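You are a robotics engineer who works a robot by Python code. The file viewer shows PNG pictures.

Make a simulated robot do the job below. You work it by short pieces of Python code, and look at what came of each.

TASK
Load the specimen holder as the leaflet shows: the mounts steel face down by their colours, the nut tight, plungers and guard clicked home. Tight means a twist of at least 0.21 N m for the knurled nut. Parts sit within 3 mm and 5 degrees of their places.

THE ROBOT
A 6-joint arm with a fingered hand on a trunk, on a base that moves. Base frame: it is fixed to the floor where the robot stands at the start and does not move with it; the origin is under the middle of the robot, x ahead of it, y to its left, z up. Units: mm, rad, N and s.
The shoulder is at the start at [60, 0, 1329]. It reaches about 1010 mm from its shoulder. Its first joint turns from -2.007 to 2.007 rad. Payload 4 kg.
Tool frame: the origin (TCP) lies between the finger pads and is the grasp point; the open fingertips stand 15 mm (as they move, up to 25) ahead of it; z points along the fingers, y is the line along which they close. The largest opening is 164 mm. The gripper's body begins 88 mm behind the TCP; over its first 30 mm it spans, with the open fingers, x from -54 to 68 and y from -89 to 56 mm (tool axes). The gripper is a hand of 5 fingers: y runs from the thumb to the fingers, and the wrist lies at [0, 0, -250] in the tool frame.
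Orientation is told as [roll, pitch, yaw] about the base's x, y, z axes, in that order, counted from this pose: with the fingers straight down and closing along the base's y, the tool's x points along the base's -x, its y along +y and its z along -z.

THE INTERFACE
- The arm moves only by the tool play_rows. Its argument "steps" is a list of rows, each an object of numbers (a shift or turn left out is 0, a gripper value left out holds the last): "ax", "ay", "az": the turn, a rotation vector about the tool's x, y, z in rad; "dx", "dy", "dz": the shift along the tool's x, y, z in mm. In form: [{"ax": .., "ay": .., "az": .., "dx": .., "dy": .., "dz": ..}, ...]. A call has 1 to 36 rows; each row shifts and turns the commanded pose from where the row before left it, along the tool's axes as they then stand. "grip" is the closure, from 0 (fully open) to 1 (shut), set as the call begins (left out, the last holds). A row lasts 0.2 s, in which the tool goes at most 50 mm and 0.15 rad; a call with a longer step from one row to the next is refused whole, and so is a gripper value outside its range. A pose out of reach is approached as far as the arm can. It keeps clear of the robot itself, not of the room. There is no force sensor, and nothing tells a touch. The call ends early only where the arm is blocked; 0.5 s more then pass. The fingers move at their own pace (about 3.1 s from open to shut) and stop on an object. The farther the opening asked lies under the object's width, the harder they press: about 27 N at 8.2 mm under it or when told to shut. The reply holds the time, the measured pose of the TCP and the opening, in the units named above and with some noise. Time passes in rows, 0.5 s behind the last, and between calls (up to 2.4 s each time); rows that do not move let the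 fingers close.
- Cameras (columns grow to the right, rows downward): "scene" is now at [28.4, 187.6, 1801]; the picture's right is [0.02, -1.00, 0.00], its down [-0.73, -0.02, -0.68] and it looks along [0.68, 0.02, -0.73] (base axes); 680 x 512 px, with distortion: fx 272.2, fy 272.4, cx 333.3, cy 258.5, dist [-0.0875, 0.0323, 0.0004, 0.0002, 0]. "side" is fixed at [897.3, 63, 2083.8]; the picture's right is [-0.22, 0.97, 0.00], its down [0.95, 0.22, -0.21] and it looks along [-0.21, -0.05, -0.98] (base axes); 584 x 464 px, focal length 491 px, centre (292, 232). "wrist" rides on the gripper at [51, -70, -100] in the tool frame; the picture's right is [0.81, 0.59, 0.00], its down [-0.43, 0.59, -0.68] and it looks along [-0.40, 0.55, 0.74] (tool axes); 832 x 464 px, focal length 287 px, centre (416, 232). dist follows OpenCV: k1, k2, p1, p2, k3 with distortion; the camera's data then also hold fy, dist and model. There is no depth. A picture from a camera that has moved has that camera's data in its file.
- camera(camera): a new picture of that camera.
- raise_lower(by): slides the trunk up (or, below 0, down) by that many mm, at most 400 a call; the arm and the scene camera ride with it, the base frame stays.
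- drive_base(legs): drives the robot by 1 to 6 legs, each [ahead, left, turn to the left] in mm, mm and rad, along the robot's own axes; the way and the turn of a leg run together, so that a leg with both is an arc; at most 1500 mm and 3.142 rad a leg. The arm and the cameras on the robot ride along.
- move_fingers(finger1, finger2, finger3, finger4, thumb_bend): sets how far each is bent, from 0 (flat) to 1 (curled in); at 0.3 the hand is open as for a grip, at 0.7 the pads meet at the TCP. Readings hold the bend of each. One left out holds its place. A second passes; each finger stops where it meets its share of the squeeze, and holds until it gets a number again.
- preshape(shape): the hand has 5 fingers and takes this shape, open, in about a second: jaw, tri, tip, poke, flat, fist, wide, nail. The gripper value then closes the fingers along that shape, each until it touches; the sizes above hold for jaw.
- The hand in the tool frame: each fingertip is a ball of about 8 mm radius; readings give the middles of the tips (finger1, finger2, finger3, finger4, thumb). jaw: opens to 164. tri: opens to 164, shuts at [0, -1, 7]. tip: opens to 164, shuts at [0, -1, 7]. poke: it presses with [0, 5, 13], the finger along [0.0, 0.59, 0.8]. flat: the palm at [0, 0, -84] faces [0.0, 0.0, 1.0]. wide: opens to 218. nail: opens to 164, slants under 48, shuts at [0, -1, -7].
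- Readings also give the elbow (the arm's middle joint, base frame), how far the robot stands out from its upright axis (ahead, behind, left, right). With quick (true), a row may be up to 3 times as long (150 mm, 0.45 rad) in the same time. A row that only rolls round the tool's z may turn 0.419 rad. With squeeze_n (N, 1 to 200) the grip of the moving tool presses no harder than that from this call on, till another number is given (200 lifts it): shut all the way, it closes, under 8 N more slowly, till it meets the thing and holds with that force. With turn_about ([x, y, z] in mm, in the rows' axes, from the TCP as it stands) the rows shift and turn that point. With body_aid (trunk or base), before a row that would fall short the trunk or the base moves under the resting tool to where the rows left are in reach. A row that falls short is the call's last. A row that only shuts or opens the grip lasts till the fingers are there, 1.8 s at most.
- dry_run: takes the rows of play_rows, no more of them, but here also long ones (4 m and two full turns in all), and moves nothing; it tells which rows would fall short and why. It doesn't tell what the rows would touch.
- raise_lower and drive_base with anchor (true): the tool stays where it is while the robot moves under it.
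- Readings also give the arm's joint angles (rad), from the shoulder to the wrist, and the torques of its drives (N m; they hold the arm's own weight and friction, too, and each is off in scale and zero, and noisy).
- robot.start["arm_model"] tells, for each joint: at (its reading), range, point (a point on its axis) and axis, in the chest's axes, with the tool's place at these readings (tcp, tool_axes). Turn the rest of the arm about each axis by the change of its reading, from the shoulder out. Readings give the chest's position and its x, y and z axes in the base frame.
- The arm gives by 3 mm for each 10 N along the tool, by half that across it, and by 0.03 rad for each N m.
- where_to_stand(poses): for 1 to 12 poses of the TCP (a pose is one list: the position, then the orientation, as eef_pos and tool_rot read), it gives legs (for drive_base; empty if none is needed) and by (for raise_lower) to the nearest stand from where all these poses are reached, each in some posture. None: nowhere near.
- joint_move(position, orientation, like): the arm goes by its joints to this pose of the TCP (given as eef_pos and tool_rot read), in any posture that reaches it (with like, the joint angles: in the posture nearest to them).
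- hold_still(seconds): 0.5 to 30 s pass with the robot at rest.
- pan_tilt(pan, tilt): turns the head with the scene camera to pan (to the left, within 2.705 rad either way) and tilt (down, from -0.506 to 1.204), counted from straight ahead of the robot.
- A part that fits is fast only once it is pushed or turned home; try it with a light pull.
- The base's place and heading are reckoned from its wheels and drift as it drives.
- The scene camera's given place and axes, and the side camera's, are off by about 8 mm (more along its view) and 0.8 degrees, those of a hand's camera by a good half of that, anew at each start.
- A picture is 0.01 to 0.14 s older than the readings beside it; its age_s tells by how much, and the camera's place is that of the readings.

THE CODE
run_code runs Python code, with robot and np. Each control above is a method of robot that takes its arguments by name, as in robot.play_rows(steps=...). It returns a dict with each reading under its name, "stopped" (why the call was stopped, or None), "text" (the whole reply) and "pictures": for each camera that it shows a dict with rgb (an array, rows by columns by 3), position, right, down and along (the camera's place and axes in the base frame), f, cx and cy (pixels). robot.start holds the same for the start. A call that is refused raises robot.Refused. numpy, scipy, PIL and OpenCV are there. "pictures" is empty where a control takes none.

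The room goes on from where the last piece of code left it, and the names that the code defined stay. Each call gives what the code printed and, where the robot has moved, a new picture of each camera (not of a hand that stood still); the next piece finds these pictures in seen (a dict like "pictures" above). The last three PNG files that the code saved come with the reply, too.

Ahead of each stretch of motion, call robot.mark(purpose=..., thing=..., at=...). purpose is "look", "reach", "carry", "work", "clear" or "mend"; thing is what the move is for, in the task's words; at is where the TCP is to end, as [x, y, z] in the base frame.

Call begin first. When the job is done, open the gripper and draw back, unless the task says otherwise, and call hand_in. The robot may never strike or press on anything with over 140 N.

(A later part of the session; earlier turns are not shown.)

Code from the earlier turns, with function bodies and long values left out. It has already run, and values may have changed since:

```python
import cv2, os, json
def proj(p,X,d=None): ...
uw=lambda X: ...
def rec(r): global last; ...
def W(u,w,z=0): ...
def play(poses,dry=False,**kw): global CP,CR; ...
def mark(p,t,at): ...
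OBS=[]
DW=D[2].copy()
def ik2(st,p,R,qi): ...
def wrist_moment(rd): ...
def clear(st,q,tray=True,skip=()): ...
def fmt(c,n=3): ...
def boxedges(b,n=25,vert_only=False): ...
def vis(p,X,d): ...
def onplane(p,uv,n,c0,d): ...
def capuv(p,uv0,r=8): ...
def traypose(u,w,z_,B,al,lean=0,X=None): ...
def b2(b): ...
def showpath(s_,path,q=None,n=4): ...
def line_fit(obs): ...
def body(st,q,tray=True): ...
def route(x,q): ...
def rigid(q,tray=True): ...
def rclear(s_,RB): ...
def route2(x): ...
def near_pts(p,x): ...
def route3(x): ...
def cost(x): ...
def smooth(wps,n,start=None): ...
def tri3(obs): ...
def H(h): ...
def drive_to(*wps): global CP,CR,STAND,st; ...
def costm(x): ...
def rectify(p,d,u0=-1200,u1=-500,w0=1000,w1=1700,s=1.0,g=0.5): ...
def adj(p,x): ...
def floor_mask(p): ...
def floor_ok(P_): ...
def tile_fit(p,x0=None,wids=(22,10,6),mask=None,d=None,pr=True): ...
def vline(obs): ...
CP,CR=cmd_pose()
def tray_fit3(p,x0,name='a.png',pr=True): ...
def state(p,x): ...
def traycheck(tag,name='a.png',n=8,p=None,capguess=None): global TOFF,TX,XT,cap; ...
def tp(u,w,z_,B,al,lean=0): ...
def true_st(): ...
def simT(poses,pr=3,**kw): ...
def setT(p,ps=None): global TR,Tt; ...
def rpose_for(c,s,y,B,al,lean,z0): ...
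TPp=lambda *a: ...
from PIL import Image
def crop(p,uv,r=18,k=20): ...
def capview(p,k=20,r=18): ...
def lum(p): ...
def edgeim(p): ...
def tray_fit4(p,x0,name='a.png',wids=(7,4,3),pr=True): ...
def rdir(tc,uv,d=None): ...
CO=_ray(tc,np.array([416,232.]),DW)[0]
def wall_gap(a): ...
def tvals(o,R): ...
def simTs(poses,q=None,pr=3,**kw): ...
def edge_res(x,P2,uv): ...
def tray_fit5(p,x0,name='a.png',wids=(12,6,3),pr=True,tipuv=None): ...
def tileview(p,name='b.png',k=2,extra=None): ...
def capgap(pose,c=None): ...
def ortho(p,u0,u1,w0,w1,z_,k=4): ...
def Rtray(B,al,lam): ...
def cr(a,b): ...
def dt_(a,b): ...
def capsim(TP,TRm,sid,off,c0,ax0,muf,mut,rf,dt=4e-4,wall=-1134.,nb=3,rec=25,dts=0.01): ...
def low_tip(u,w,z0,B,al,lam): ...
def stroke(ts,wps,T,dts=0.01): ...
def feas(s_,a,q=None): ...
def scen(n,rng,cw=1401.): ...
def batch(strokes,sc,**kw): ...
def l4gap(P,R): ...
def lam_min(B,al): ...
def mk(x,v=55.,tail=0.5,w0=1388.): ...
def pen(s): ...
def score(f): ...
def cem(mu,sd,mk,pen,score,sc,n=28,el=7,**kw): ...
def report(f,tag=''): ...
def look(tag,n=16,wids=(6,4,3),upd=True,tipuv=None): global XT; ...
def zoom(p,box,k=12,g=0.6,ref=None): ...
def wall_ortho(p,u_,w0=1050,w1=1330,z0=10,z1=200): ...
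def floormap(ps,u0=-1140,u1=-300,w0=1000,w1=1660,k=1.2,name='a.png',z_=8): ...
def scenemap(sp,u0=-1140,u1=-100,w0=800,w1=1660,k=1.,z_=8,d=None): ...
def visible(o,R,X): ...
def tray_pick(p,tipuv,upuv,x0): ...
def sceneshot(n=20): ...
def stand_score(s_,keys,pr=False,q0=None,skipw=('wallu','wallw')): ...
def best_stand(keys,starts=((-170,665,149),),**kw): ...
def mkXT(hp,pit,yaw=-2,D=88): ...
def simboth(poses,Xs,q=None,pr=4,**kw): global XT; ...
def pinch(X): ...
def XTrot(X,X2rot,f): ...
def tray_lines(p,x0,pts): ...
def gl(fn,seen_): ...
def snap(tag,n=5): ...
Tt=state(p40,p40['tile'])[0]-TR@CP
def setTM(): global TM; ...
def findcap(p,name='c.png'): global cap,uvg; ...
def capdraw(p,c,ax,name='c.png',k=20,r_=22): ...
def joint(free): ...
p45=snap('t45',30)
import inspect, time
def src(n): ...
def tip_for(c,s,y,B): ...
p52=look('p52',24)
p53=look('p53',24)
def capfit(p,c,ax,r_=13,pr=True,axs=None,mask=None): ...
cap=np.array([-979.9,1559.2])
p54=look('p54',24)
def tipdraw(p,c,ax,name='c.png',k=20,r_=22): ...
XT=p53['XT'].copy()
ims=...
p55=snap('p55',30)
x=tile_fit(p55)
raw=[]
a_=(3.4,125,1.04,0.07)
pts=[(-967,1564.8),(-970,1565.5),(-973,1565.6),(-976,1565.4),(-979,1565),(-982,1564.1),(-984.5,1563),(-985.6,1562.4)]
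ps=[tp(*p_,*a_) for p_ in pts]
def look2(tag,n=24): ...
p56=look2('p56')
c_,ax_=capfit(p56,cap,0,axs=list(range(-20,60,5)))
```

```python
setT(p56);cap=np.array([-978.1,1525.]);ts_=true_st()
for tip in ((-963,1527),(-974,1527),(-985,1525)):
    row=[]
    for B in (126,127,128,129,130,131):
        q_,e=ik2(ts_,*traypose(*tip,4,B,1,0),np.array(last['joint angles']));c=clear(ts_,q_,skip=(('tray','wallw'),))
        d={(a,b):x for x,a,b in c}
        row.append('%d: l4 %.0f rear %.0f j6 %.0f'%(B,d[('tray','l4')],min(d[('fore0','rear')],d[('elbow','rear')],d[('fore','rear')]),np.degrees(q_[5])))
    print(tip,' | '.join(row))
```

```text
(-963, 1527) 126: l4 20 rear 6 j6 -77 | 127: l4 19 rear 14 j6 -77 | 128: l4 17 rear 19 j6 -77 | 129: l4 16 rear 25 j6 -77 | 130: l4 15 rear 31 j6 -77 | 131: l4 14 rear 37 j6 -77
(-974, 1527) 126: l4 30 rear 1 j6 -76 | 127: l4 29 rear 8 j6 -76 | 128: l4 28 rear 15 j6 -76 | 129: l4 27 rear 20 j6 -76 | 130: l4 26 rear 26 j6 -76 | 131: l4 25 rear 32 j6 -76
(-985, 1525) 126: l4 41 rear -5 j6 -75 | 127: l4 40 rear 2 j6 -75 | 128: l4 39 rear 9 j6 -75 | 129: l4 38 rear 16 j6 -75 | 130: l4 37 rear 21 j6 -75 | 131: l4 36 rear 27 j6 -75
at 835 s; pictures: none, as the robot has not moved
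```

```python
ps=smooth([tp(-969,1544,4,127,1,0),tp(-963.5,1526.5,3.5,129,1,0)],5);simTs(ps,pr=2,skip=(('tray','wallw'),))
mark('mend','guard cap',ps[-1][0]);play(ps)
XT[4]-=np.radians(0.15)
p57=look2('p57',30)
c_,ax_=capfit(p57,cap,0,axs=list(range(-10,25,5)));tipdraw(p57,c_,ax_);
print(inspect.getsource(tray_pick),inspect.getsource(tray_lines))
```

```text
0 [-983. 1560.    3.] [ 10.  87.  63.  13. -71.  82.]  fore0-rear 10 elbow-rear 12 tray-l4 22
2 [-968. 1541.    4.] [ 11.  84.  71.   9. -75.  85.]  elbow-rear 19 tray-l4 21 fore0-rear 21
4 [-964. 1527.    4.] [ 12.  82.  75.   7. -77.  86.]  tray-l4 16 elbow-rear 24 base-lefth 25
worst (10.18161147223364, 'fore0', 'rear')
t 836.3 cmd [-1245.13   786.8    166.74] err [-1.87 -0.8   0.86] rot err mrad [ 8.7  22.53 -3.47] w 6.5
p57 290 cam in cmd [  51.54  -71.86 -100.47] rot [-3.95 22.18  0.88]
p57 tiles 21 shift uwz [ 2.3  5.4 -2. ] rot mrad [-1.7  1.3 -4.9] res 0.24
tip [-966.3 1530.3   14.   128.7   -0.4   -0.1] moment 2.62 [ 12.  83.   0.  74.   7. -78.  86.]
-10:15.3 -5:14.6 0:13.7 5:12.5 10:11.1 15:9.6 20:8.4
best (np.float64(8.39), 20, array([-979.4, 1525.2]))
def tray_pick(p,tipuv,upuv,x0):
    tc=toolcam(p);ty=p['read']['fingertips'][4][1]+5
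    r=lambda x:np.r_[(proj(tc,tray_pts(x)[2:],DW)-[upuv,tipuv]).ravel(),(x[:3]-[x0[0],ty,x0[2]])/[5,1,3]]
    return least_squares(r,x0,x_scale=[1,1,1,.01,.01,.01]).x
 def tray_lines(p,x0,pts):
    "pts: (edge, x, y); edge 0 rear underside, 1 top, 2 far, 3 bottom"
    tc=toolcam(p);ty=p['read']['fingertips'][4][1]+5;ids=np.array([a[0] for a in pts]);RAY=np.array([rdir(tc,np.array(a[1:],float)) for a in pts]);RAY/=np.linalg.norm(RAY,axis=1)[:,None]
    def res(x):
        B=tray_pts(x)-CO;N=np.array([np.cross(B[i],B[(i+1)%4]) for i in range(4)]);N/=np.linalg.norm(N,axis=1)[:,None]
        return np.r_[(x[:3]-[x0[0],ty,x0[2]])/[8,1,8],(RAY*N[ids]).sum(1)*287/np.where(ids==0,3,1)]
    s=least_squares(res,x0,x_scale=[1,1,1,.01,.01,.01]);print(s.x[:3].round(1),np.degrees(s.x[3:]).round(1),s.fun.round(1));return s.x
at 836 s; pictures: scene, wrist, side, c.png
```

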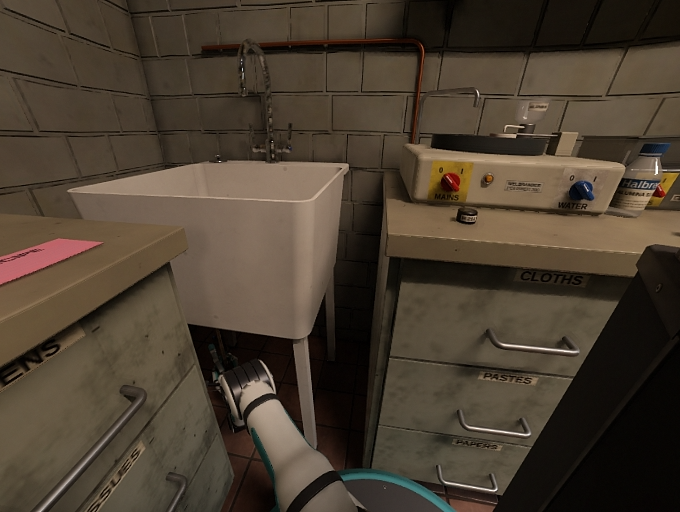

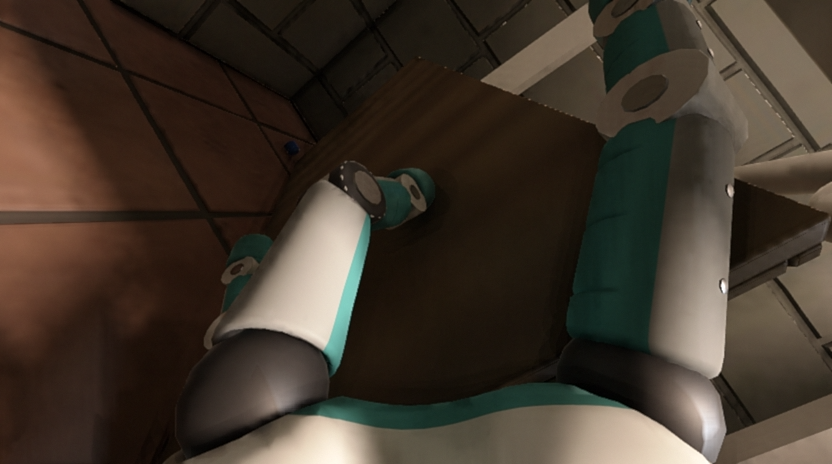

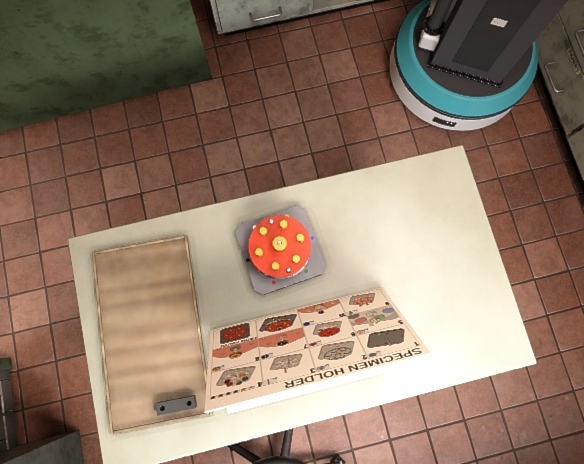

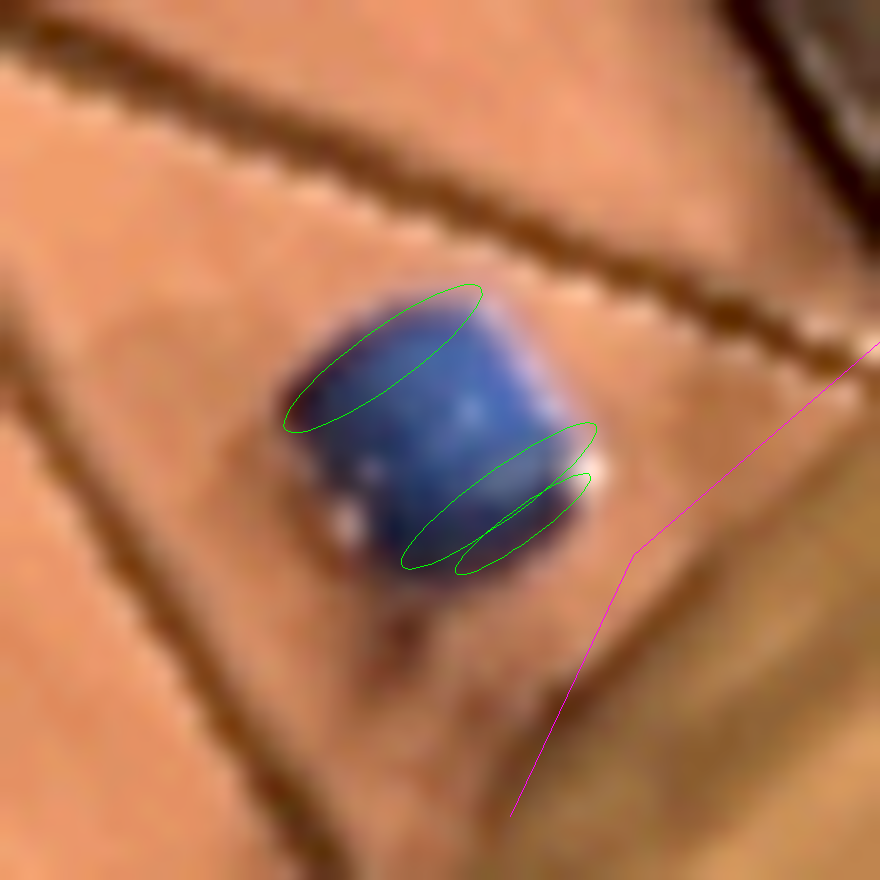

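```python
for p in (p45,p53,p56,p57): print(np.round(p['read']['fingertips'],1).tolist(),p['read']['grip_width'],p['read'].get('finger bends',''))
print(p57['read'].keys())
a=(p57['rgb'].astype(np.float32)/255)**0.5*380
im=cv2.resize(np.clip(a,0,255).astype(np.uint8),None,fx=2,fy=2,interpolation=cv2.INTER_CUBIC)
Image.fromarray(im).save('b.png')
x0=XT.copy();x0[4]-=np.radians(2.5)
x_=tray_fit5(p57,x0,wids=(10,6,4,3));print(x_)
```

```text
[[89.5, -29.0, 5.2], [5.0, 8.9, 6.3], [-7.7, 9.4, 4.6], [-89.0, -29.5, 5.9], [0.2, -7.9, 5.5]] 6.1 
[[89.5, -29.0, 5.2], [5.9, 8.9, 6.0], [-8.5, 10.6, 6.2], [-89.0, -29.5, 5.9], [0.2, -7.9, 5.5]] 6.0 
[[89.5, -29.0, 5.2], [5.9, 8.9, 6.0], [-8.5, 10.6, 6.2], [-89.0, -29.5, 5.9], [0.2, -7.9, 5.5]] 6.3 
[[89.5, -29.0, 5.2], [6.9, 9.6, 7.2], [-6.9, 11.9, 5.5], [-89.0, -29.5, 5.9], [-0.2, -7.1, 5.4]] 6.5 
dict_keys(['stopped', 'time_s', 'eef_pos', 'tool_rot', 'grip_width', 'shape', 'bend', 'fingertips', 'joint angles', 'joint torques', 'elbow', "joints allow a turn about the tool's z of", 'trunk travel left (down, up)', 'robot x, y, heading', 'stands out', 'chest position', 'chest axes', 'head pan, tilt'])
tray in hand [-43.5  -3.5  -5.3] [ -0.83 -14.02   1.73] n [13 24 28 35] res 0.3 tip [-233.5   -3.7  290.3] [292.2 162.5]
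[-43.47  -3.53  -5.27  -0.01  -0.24   0.03]
at 836 s; pictures: b.png, a.png
```

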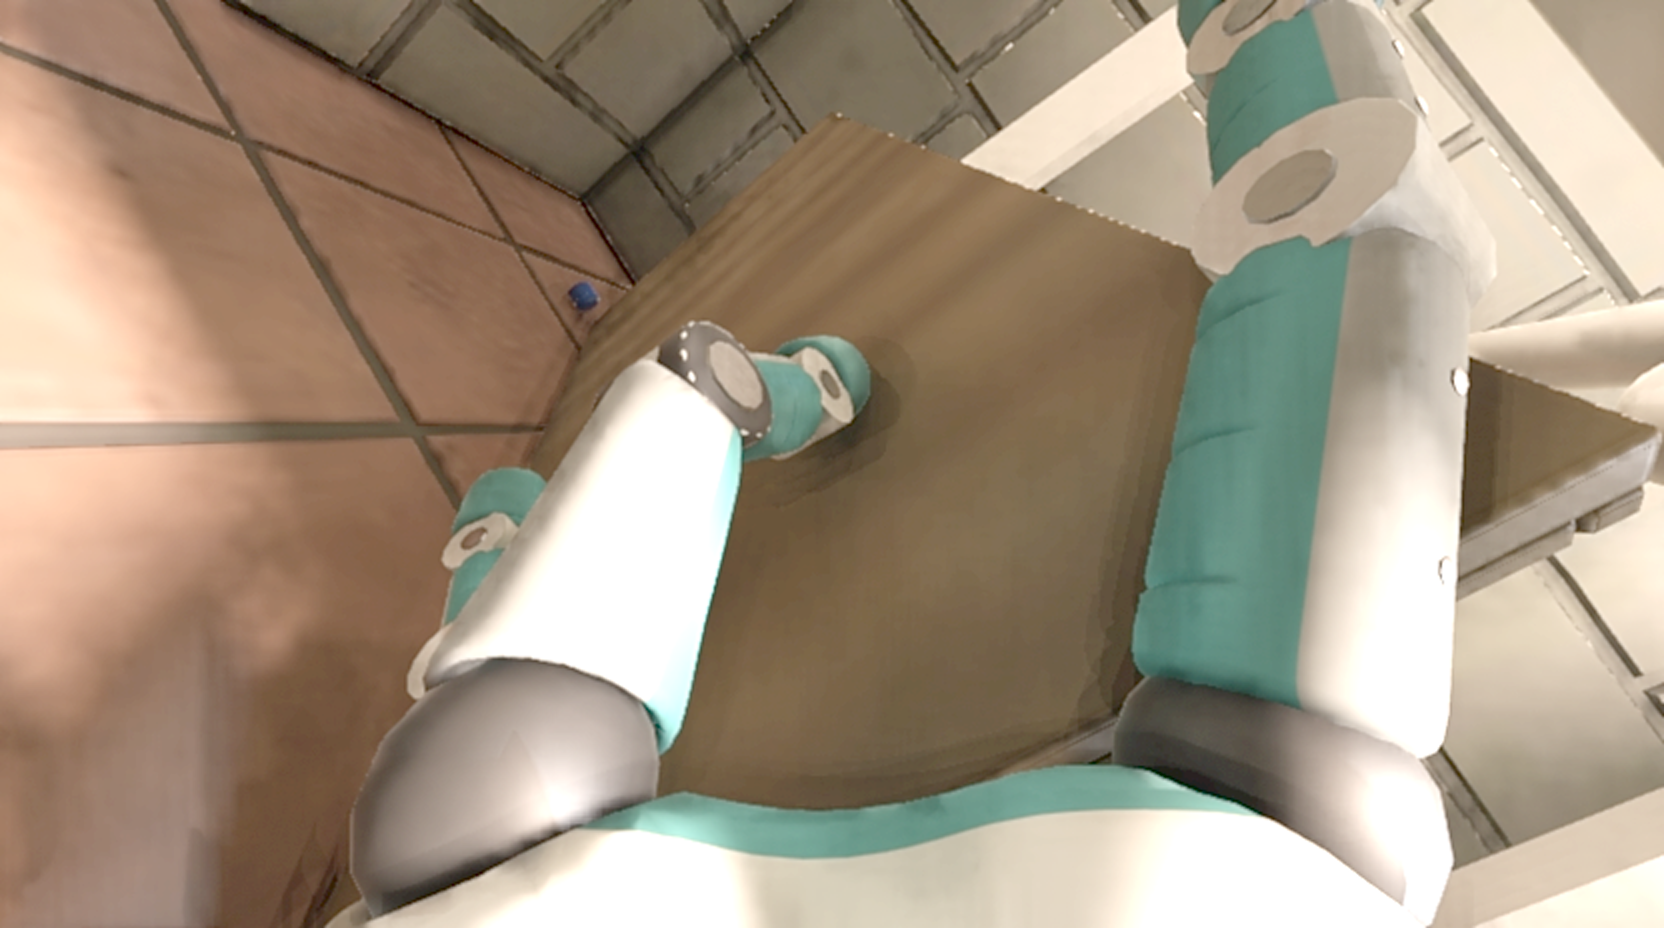

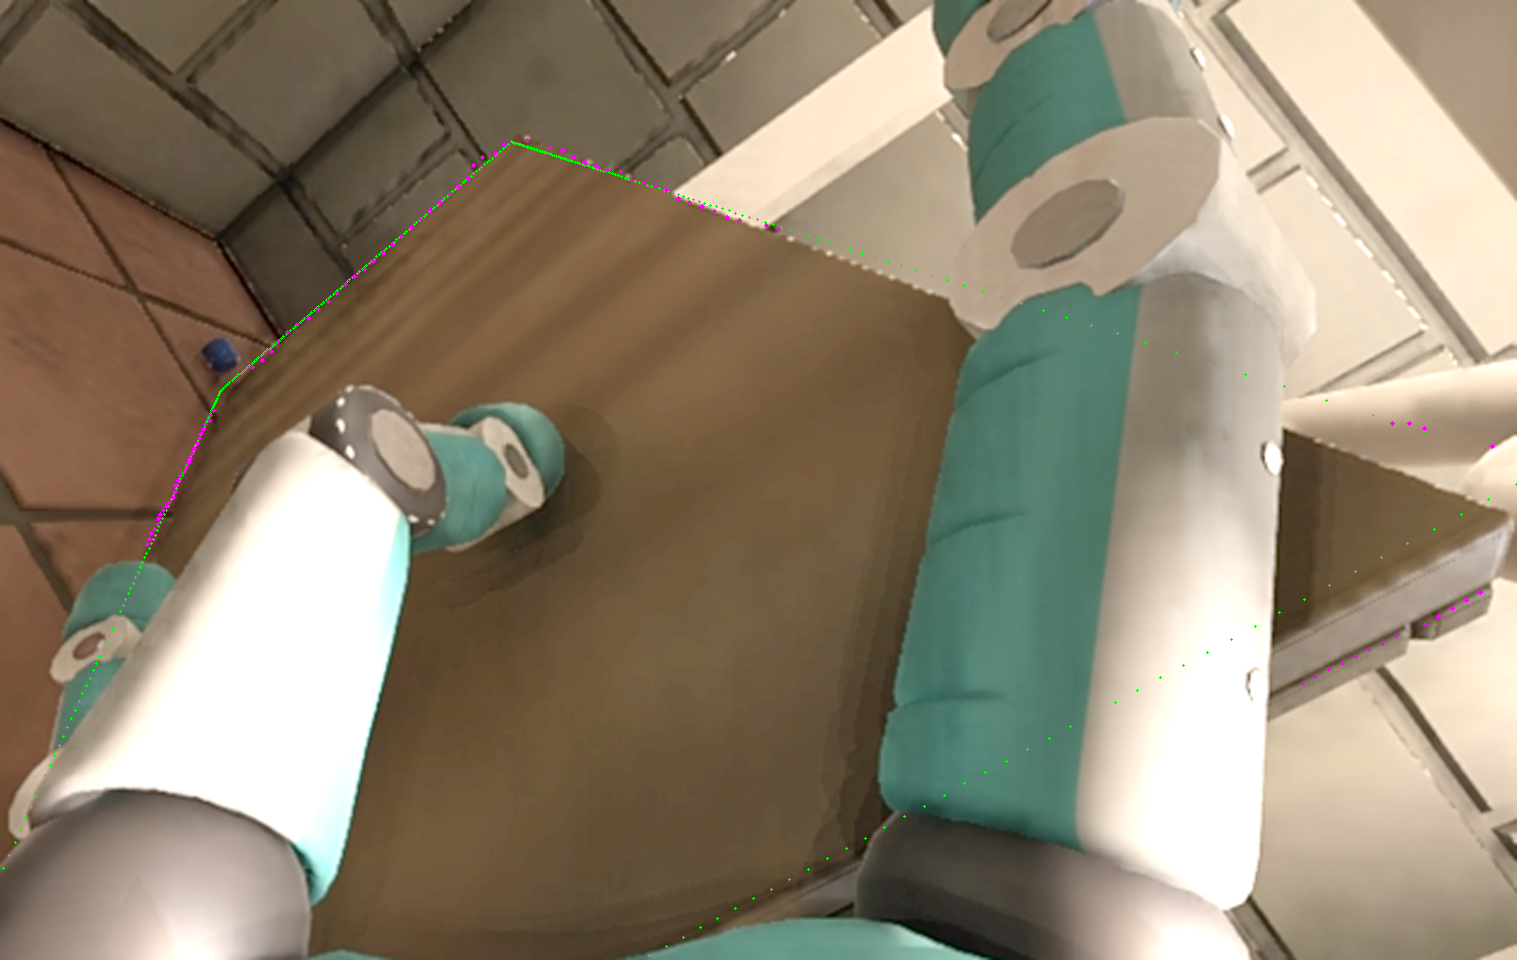

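```python
import linecache
ks=sorted([k for k in linecache.cache if k.startswith('code')],key=lambda k:int(k[4:]))
print(ks[0],ks[-1],len(ks))
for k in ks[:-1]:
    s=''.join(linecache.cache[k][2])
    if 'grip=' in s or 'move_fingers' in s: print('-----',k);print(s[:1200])
x_=tray_lines(p57,x_,[(1,440,65),(1,520,95),(1,595,124),(1,740,179),(1,825,213),(2,415,58),(2,370,97),(2,320,140),(3,283,185),(3,273,210),(0,825,215),(0,735,258),(0,550,362)])
```

```text
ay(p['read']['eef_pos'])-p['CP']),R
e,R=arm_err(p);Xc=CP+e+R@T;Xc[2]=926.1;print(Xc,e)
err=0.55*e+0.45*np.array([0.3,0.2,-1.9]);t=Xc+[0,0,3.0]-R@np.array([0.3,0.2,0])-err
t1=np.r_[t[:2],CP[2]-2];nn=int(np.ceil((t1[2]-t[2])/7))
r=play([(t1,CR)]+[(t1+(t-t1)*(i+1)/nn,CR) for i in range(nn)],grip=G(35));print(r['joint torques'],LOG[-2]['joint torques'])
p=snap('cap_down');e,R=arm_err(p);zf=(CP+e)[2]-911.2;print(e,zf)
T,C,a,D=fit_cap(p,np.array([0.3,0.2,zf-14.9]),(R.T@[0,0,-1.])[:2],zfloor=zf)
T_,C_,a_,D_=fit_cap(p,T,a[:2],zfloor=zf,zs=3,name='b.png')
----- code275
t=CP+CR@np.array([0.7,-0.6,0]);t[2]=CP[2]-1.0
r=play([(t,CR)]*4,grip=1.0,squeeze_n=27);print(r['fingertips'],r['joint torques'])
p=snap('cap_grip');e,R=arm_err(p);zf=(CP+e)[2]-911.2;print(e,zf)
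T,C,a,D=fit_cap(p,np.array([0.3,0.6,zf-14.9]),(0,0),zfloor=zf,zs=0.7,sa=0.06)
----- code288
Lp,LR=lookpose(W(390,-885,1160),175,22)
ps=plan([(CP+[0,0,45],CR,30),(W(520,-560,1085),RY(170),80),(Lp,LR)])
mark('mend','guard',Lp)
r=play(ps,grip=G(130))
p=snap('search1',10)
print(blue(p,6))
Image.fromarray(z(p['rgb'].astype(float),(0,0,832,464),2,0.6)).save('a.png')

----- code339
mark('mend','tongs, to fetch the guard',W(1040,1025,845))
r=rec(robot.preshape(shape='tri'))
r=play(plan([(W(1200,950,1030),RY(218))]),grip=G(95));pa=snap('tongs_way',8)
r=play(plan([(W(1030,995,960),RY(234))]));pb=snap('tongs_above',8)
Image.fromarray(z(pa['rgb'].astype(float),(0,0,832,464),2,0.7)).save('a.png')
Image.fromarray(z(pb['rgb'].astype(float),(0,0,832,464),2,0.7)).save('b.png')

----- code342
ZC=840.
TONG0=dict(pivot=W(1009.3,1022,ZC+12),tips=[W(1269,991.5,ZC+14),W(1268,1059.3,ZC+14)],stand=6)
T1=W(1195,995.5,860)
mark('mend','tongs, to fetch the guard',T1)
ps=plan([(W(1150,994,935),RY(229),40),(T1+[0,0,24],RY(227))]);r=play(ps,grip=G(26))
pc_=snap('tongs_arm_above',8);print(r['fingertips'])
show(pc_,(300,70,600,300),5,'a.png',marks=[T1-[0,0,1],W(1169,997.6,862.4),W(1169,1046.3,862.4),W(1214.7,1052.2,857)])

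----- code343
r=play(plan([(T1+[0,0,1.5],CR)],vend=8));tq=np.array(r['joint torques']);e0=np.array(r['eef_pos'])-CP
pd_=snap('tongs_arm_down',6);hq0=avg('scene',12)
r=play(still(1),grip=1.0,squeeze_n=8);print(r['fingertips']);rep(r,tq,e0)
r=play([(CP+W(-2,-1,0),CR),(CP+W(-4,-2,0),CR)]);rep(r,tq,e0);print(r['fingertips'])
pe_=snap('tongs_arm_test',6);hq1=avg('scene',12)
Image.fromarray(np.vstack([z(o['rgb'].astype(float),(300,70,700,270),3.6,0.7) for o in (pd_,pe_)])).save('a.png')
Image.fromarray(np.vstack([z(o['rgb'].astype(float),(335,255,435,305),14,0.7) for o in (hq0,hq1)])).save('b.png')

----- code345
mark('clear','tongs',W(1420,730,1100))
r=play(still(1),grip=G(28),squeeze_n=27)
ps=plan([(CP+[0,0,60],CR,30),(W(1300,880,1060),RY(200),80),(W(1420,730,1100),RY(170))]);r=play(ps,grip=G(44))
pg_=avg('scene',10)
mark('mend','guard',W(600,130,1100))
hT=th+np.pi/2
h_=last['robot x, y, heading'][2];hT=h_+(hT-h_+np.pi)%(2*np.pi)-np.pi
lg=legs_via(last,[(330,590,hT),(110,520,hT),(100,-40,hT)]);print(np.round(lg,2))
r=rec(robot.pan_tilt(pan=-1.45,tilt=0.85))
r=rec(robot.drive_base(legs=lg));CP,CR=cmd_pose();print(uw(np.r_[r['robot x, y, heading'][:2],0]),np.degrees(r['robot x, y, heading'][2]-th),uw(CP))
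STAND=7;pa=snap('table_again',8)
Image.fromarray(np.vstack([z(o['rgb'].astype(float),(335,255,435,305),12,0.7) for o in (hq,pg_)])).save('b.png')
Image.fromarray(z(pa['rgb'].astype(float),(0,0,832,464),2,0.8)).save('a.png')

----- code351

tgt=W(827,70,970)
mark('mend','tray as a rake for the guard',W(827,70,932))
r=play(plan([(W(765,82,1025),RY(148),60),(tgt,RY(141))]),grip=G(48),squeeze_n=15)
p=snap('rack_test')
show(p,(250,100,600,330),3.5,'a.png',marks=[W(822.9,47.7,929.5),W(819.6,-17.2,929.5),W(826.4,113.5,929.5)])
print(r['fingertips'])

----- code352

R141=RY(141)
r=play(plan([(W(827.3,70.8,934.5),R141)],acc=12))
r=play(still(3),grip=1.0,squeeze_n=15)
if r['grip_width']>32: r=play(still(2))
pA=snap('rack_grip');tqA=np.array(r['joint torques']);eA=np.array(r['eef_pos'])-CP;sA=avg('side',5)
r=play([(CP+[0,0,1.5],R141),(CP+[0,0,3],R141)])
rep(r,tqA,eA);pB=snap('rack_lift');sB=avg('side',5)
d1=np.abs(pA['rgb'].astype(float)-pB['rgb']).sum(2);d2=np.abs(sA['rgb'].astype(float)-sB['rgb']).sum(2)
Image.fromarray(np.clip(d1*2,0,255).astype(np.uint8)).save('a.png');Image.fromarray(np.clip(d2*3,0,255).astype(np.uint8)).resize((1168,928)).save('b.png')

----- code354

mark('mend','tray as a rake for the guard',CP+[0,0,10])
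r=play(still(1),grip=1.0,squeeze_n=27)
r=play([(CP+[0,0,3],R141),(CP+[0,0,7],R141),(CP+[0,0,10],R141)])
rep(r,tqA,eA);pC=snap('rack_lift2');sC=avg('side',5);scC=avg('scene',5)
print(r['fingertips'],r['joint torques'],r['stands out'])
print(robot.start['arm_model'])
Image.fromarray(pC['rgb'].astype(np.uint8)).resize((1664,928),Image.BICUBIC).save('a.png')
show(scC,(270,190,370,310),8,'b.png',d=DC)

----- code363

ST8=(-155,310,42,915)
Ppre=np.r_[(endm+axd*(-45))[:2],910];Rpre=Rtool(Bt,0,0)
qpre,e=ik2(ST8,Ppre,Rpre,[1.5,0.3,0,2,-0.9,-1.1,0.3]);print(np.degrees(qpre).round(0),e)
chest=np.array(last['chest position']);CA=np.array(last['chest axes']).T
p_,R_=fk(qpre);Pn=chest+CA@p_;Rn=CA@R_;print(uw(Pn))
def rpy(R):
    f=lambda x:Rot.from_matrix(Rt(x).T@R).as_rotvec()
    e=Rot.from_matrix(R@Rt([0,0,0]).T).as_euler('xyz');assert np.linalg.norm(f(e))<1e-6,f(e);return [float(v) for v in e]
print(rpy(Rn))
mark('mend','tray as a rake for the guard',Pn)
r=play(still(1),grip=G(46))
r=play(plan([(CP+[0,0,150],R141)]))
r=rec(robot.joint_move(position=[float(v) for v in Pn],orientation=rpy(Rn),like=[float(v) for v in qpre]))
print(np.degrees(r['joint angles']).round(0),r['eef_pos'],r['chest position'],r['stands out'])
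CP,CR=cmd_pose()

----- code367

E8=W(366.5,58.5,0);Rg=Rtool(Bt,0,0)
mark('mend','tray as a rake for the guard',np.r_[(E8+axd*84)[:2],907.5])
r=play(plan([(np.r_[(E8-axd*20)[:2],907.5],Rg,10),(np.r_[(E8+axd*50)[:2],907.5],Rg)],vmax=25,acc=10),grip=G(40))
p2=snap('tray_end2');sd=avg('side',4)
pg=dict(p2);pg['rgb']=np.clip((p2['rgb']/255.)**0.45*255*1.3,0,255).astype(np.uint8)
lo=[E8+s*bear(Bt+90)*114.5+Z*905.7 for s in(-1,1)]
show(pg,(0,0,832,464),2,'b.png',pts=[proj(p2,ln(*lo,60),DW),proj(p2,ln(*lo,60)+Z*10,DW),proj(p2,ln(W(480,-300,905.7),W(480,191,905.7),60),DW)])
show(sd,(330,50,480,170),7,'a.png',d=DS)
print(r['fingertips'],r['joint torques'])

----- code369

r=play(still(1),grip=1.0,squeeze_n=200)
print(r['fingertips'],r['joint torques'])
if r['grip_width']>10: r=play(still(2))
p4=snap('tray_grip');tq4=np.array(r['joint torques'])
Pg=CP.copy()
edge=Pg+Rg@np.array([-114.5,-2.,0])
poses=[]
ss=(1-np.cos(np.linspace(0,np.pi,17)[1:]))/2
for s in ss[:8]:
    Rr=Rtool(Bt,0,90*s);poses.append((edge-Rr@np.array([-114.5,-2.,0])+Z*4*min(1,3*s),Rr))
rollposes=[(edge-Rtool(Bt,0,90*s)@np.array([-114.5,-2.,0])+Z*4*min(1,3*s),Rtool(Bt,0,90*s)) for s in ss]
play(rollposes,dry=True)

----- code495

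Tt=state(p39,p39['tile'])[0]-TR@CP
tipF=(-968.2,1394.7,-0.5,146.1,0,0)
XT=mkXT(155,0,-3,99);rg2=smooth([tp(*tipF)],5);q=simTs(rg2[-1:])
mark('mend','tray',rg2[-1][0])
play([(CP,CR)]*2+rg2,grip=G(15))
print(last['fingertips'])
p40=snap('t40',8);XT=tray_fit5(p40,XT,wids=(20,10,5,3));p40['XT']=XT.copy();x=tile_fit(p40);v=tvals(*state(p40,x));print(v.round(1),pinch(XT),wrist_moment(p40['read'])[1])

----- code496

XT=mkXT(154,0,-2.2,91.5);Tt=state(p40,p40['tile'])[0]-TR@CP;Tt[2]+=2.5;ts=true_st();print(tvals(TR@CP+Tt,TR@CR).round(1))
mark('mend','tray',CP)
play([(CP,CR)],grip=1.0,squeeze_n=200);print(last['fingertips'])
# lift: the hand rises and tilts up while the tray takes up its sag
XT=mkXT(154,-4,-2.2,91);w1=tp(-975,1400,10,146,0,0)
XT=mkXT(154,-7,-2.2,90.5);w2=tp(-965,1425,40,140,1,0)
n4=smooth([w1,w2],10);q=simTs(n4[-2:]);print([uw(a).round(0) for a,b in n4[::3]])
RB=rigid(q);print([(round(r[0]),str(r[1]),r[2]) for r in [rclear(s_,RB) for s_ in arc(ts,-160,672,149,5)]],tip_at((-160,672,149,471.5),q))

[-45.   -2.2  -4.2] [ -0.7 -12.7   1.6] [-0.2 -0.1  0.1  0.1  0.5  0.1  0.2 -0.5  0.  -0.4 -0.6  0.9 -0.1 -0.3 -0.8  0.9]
at 836 s; pictures: none, as the robot has not moved
```

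```python
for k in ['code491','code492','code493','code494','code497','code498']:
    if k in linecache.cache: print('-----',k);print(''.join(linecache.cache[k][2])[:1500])
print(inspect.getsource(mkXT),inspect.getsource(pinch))
XT=x_.copy();p57['XT']=XT.copy();p57['tv']=tvals(*state(p57,p57['tile']));print(p57['tv'],pinch(XT),pinch(p53['XT']))
for p in OBS[268:]:
    if 'XT' in p: print(p['tag'],p['read']['time_s'],np.round(pinch(p['XT']),0),np.degrees(p['XT'][3:]).round(1),np.round(p['read']['fingertips'])[[1,2,4]].tolist(),p['read']['bend'],p['read']['grip_width'])
```

```text
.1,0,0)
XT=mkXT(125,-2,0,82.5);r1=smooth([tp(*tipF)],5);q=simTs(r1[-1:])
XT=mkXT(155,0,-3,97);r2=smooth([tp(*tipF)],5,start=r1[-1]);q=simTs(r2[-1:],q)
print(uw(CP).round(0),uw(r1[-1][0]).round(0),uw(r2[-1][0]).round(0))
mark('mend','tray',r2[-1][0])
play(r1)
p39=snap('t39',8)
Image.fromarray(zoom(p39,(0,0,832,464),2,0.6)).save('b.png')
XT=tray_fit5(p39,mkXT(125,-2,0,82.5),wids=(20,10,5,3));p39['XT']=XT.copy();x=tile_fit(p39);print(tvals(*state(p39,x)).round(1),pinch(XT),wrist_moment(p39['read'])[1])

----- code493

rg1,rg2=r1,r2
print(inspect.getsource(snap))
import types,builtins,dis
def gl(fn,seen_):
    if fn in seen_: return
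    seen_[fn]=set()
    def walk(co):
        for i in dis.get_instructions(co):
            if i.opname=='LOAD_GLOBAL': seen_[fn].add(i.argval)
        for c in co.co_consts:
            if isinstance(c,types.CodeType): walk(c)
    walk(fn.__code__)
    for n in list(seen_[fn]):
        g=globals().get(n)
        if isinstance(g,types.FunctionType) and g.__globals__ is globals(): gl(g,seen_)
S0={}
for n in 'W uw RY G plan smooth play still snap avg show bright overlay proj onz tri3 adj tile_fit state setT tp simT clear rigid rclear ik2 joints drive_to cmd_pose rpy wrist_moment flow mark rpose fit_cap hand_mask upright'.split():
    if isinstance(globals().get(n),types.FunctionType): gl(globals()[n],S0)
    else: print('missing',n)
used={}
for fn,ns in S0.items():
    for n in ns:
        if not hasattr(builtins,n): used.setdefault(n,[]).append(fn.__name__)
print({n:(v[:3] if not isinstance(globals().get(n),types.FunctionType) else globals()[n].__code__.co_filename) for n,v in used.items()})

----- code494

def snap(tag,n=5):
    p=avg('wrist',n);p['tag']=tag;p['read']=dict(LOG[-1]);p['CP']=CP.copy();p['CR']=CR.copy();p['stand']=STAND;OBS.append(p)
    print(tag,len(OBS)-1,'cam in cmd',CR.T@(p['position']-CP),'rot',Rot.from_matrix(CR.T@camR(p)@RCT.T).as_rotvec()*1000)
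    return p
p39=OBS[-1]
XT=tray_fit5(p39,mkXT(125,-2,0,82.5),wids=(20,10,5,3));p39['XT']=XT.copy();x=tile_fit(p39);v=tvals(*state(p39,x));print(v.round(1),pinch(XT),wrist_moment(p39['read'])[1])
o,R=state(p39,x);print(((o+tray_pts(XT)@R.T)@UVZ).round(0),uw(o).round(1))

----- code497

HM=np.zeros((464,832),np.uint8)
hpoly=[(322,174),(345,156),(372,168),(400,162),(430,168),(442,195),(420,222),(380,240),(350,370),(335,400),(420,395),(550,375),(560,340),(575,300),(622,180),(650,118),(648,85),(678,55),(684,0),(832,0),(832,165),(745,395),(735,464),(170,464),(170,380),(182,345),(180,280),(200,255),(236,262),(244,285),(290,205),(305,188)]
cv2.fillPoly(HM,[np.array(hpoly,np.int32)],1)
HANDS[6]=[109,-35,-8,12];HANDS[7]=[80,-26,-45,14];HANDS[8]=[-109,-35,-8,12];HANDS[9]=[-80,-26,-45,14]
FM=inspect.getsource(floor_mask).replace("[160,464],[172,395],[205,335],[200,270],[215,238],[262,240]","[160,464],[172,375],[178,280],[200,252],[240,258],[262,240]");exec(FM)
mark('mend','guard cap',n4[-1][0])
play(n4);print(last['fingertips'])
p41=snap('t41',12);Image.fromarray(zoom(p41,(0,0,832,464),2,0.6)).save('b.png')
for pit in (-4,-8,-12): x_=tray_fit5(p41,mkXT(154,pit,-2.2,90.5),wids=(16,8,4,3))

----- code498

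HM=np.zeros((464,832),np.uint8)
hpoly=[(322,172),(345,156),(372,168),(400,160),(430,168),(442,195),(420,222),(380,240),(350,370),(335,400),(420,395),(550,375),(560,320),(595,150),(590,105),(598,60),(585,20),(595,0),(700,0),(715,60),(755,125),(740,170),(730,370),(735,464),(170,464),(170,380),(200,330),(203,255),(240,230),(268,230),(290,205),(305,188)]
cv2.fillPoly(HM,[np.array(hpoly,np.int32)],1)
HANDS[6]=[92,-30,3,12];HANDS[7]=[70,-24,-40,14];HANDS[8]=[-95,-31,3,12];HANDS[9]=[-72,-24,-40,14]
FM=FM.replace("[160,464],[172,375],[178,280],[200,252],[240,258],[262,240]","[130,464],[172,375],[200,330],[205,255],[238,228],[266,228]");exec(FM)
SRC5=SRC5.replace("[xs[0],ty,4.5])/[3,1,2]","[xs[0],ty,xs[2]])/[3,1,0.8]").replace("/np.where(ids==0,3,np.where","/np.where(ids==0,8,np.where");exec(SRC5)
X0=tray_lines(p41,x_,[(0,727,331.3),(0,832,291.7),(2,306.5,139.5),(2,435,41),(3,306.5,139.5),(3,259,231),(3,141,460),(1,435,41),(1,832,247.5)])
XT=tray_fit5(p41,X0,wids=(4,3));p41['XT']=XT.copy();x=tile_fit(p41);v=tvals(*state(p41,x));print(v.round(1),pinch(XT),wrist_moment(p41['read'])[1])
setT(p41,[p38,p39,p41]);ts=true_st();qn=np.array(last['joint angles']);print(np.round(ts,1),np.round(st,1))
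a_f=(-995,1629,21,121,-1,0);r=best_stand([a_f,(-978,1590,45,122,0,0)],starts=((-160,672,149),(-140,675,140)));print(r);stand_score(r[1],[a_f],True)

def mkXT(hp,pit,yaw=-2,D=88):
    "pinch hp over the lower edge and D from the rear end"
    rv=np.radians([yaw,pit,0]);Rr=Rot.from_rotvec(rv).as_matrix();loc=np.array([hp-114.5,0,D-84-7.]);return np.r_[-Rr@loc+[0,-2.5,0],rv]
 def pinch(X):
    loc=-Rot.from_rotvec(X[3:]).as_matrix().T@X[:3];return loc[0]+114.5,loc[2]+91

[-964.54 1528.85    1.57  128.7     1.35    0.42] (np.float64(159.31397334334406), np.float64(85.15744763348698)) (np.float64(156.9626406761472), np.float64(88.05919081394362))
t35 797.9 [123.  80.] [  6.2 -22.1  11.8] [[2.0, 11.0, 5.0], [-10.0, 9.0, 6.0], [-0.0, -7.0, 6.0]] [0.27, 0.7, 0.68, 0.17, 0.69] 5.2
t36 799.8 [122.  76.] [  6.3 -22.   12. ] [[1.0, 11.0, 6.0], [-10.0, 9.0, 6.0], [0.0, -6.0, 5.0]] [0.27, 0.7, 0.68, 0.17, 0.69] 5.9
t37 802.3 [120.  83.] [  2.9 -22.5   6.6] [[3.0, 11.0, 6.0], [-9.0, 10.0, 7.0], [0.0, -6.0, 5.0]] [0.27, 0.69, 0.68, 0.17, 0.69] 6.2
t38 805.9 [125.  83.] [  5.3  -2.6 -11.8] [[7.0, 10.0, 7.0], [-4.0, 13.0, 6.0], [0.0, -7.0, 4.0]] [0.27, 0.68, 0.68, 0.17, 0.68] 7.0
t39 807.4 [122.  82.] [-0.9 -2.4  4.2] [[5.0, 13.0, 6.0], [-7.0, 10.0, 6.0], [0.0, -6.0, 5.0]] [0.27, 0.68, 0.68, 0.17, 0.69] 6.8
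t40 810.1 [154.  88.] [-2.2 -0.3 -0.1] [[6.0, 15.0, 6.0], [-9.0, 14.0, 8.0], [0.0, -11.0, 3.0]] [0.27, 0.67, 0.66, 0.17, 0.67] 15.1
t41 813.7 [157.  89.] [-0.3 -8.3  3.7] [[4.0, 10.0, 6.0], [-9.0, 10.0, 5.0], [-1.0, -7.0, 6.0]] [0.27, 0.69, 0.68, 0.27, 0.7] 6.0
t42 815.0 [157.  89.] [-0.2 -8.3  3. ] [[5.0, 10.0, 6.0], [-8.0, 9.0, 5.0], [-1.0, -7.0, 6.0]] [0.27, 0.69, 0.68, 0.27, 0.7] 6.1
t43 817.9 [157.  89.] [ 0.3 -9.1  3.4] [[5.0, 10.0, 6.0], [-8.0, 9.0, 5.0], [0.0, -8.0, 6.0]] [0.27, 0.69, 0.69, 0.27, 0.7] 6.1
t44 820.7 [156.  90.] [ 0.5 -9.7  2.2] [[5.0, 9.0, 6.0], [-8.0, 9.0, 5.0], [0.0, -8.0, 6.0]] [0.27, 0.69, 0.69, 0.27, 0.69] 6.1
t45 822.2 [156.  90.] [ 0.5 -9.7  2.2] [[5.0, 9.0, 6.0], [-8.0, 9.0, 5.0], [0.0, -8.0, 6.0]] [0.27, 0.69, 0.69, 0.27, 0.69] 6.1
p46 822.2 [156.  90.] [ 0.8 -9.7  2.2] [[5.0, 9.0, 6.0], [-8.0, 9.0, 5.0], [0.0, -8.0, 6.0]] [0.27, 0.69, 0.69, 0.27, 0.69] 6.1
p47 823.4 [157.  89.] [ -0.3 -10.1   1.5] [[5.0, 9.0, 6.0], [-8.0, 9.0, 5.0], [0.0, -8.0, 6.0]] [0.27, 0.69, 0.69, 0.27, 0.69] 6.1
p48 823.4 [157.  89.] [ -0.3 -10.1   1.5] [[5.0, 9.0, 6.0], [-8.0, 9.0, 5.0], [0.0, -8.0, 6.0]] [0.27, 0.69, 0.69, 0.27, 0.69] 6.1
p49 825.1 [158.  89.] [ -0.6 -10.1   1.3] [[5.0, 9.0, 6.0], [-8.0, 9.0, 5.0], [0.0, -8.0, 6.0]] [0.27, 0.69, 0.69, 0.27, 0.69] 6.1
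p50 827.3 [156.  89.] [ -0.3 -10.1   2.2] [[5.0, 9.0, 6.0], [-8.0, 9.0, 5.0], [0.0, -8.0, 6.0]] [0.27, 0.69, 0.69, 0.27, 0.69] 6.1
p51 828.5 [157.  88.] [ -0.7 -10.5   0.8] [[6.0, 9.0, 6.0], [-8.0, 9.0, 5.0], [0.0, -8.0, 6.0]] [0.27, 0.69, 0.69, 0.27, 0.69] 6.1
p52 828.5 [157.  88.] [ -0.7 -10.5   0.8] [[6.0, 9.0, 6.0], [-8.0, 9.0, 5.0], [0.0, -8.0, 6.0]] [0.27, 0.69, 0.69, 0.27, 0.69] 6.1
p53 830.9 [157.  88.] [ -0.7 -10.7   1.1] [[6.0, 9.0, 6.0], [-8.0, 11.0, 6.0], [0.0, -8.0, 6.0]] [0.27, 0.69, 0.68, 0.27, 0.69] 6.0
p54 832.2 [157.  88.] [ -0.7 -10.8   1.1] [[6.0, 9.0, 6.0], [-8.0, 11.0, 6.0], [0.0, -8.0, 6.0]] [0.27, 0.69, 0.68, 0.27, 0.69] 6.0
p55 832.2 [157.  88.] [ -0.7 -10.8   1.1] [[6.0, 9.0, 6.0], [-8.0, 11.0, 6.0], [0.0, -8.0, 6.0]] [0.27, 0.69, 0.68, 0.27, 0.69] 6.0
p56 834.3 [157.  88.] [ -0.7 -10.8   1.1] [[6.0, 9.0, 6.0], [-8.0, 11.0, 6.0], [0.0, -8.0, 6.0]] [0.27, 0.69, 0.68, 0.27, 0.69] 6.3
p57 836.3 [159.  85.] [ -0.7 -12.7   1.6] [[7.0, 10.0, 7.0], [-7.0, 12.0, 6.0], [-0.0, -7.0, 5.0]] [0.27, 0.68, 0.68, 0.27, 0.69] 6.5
at 836 s; pictures: none, as the robot has not moved
```

```python
c_,ax_=capfit(p57,cap,0,axs=list(range(-10,70,5)))
ims=[capdraw(p57,c,ax,None,k=16,r_=12) for c,ax in ((c_,ax_),((-978.5,1525),5),((-979,1525),15),((-979,1525),35))]
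ims2=[capdraw(p56,c,ax,None,k=16,r_=12) for c,ax in (((-978.1,1525),5),((-978.1,1525),15),((-978.1,1525),25))]
Image.fromarray(np.vstack([np.hstack(ims),np.hstack(ims2+[ims2[0]*0])])).save('a.png')
print('free tip',tvals(TR@CP+Tt,TR@CR).round(1),'now',p57['tv'].round(1))
print(uw(state(p57,p57['tile'])[0]+state(p57,p57['tile'])[1]@CO))
```

```text
-10:15.3 -5:14.6 0:13.7 5:12.5 10:11.1 15:9.6 20:8.4 25:7.6 30:7.6 35:7.7 40:8.1 45:9.2 50:10.8 55:12.7 60:14.5 65:16.1
best (np.float64(7.62), 25, array([-979.7, 1525.1]))
free tip [-961.3 1524.6   -9.7  129.     2.9    0.5] now [-964.5 1528.9    1.6  128.7    1.3    0.4]
[-739.9  1141.14  191.03]
at 836 s; pictures: a.png
```

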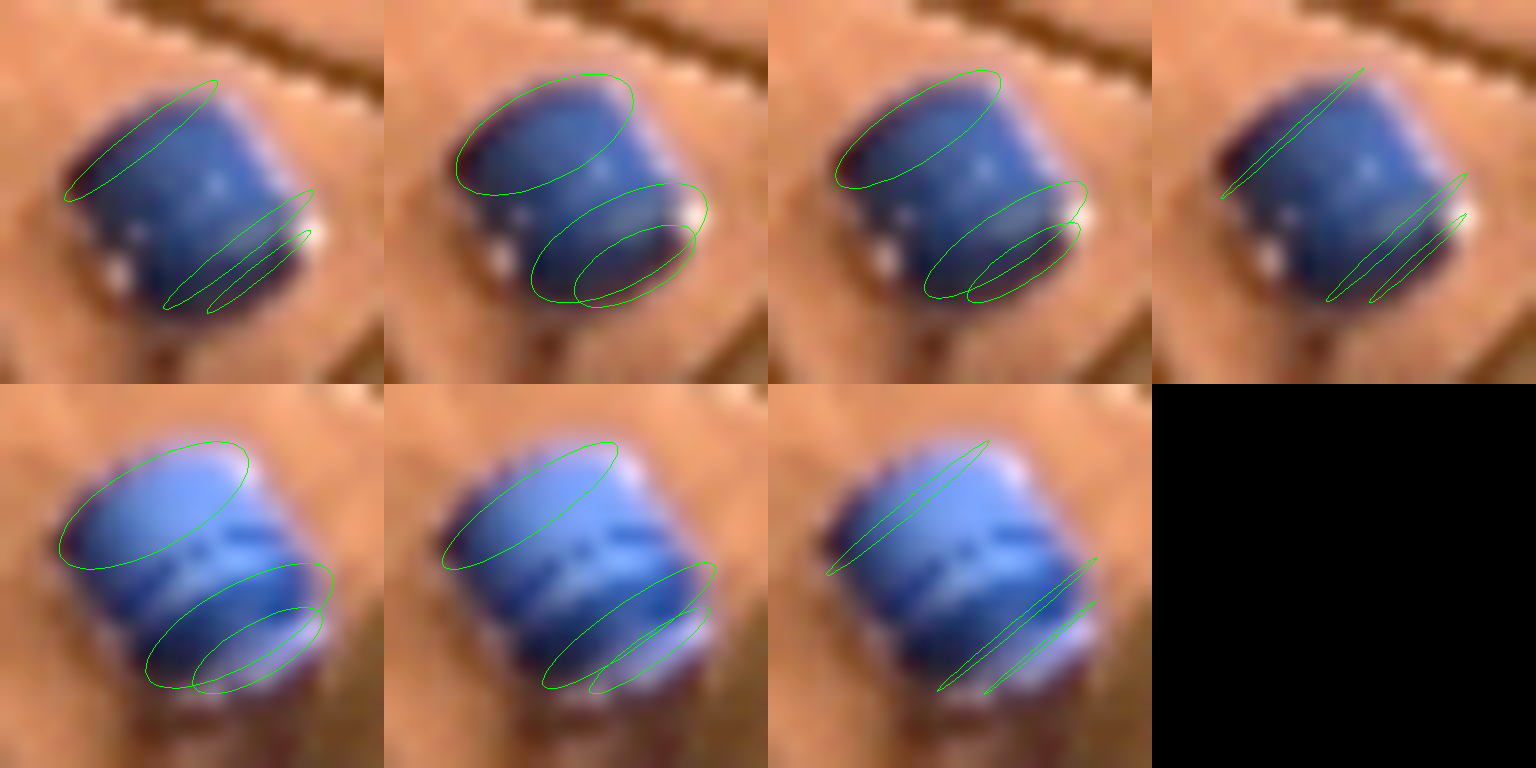

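```python
ps=smooth([tp(-962.5,1526,7,129,1.5,0)],4);simTs(ps,pr=3,skip=(('tray','wallw'),))
mark('mend','guard cap',ps[-1][0]);play(ps)
p58=look('p58',30);print(last['fingertips'])
c_,ax_=capfit(p58,cap,0,axs=list(range(-10,40,5)));tipdraw(p58,c_,ax_);
```

```text
0 [-961. 1525.   -7.] [ 12.  82.  75.   7. -78.  86.]  tray-l4 15 elbow-rear 24 base-lefth 25
3 [-963. 1526.    7.] [ 12.  82.  76.   7. -79.  86.]  tray-l4 16 elbow-rear 23 base-lefth 25
worst (15.740215006567375, 'tray', 'l4')
t 838.0 cmd [-1243.68   784.27   175.32] err [ 0.68  0.93 -1.42] rot err mrad [2.35 5.93 4.03] w 6.5
p58 291 cam in cmd [  49.49  -70.27 -101.52] rot [-0.3   4.63  0.4 ]
tray in hand [-44.4  -1.8  -4.3] [ -0.66 -14.63   2.44] n [12 45 26 36] res 0.27 tip [-237.5   -4.9  289.3] [289.6 163.7]
p58 tiles 21 shift uwz [ 2.2  6.1 -0.4] rot mrad [-1.4  1.6 -4. ] res 0.25
tip [-962.  1523.5    0.2  129.     2.8    0.6] lowest 0.0 moment 3.15 [ 12.  82.   0.  75.   6. -79.  85.] [  0.8 -31.1   0.5 -10.6  -0.1  -3.1   0. ]
[[89.5, -29.0, 5.2], [6.9, 9.6, 7.2], [-7.9, 10.7, 6.7], [-89.0, -29.5, 5.9], [-0.2, -7.1, 5.4]]
-10:12.1 -5:11.4 0:10.4 5:9.3 10:8.1 15:7.0 20:6.2 25:6.1 30:6.9 35:7.1
best (np.float64(6.06), 25, array([-979.6, 1525.2]))
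at 838 s; pictures: scene, wrist, side, a.png, c.png
```

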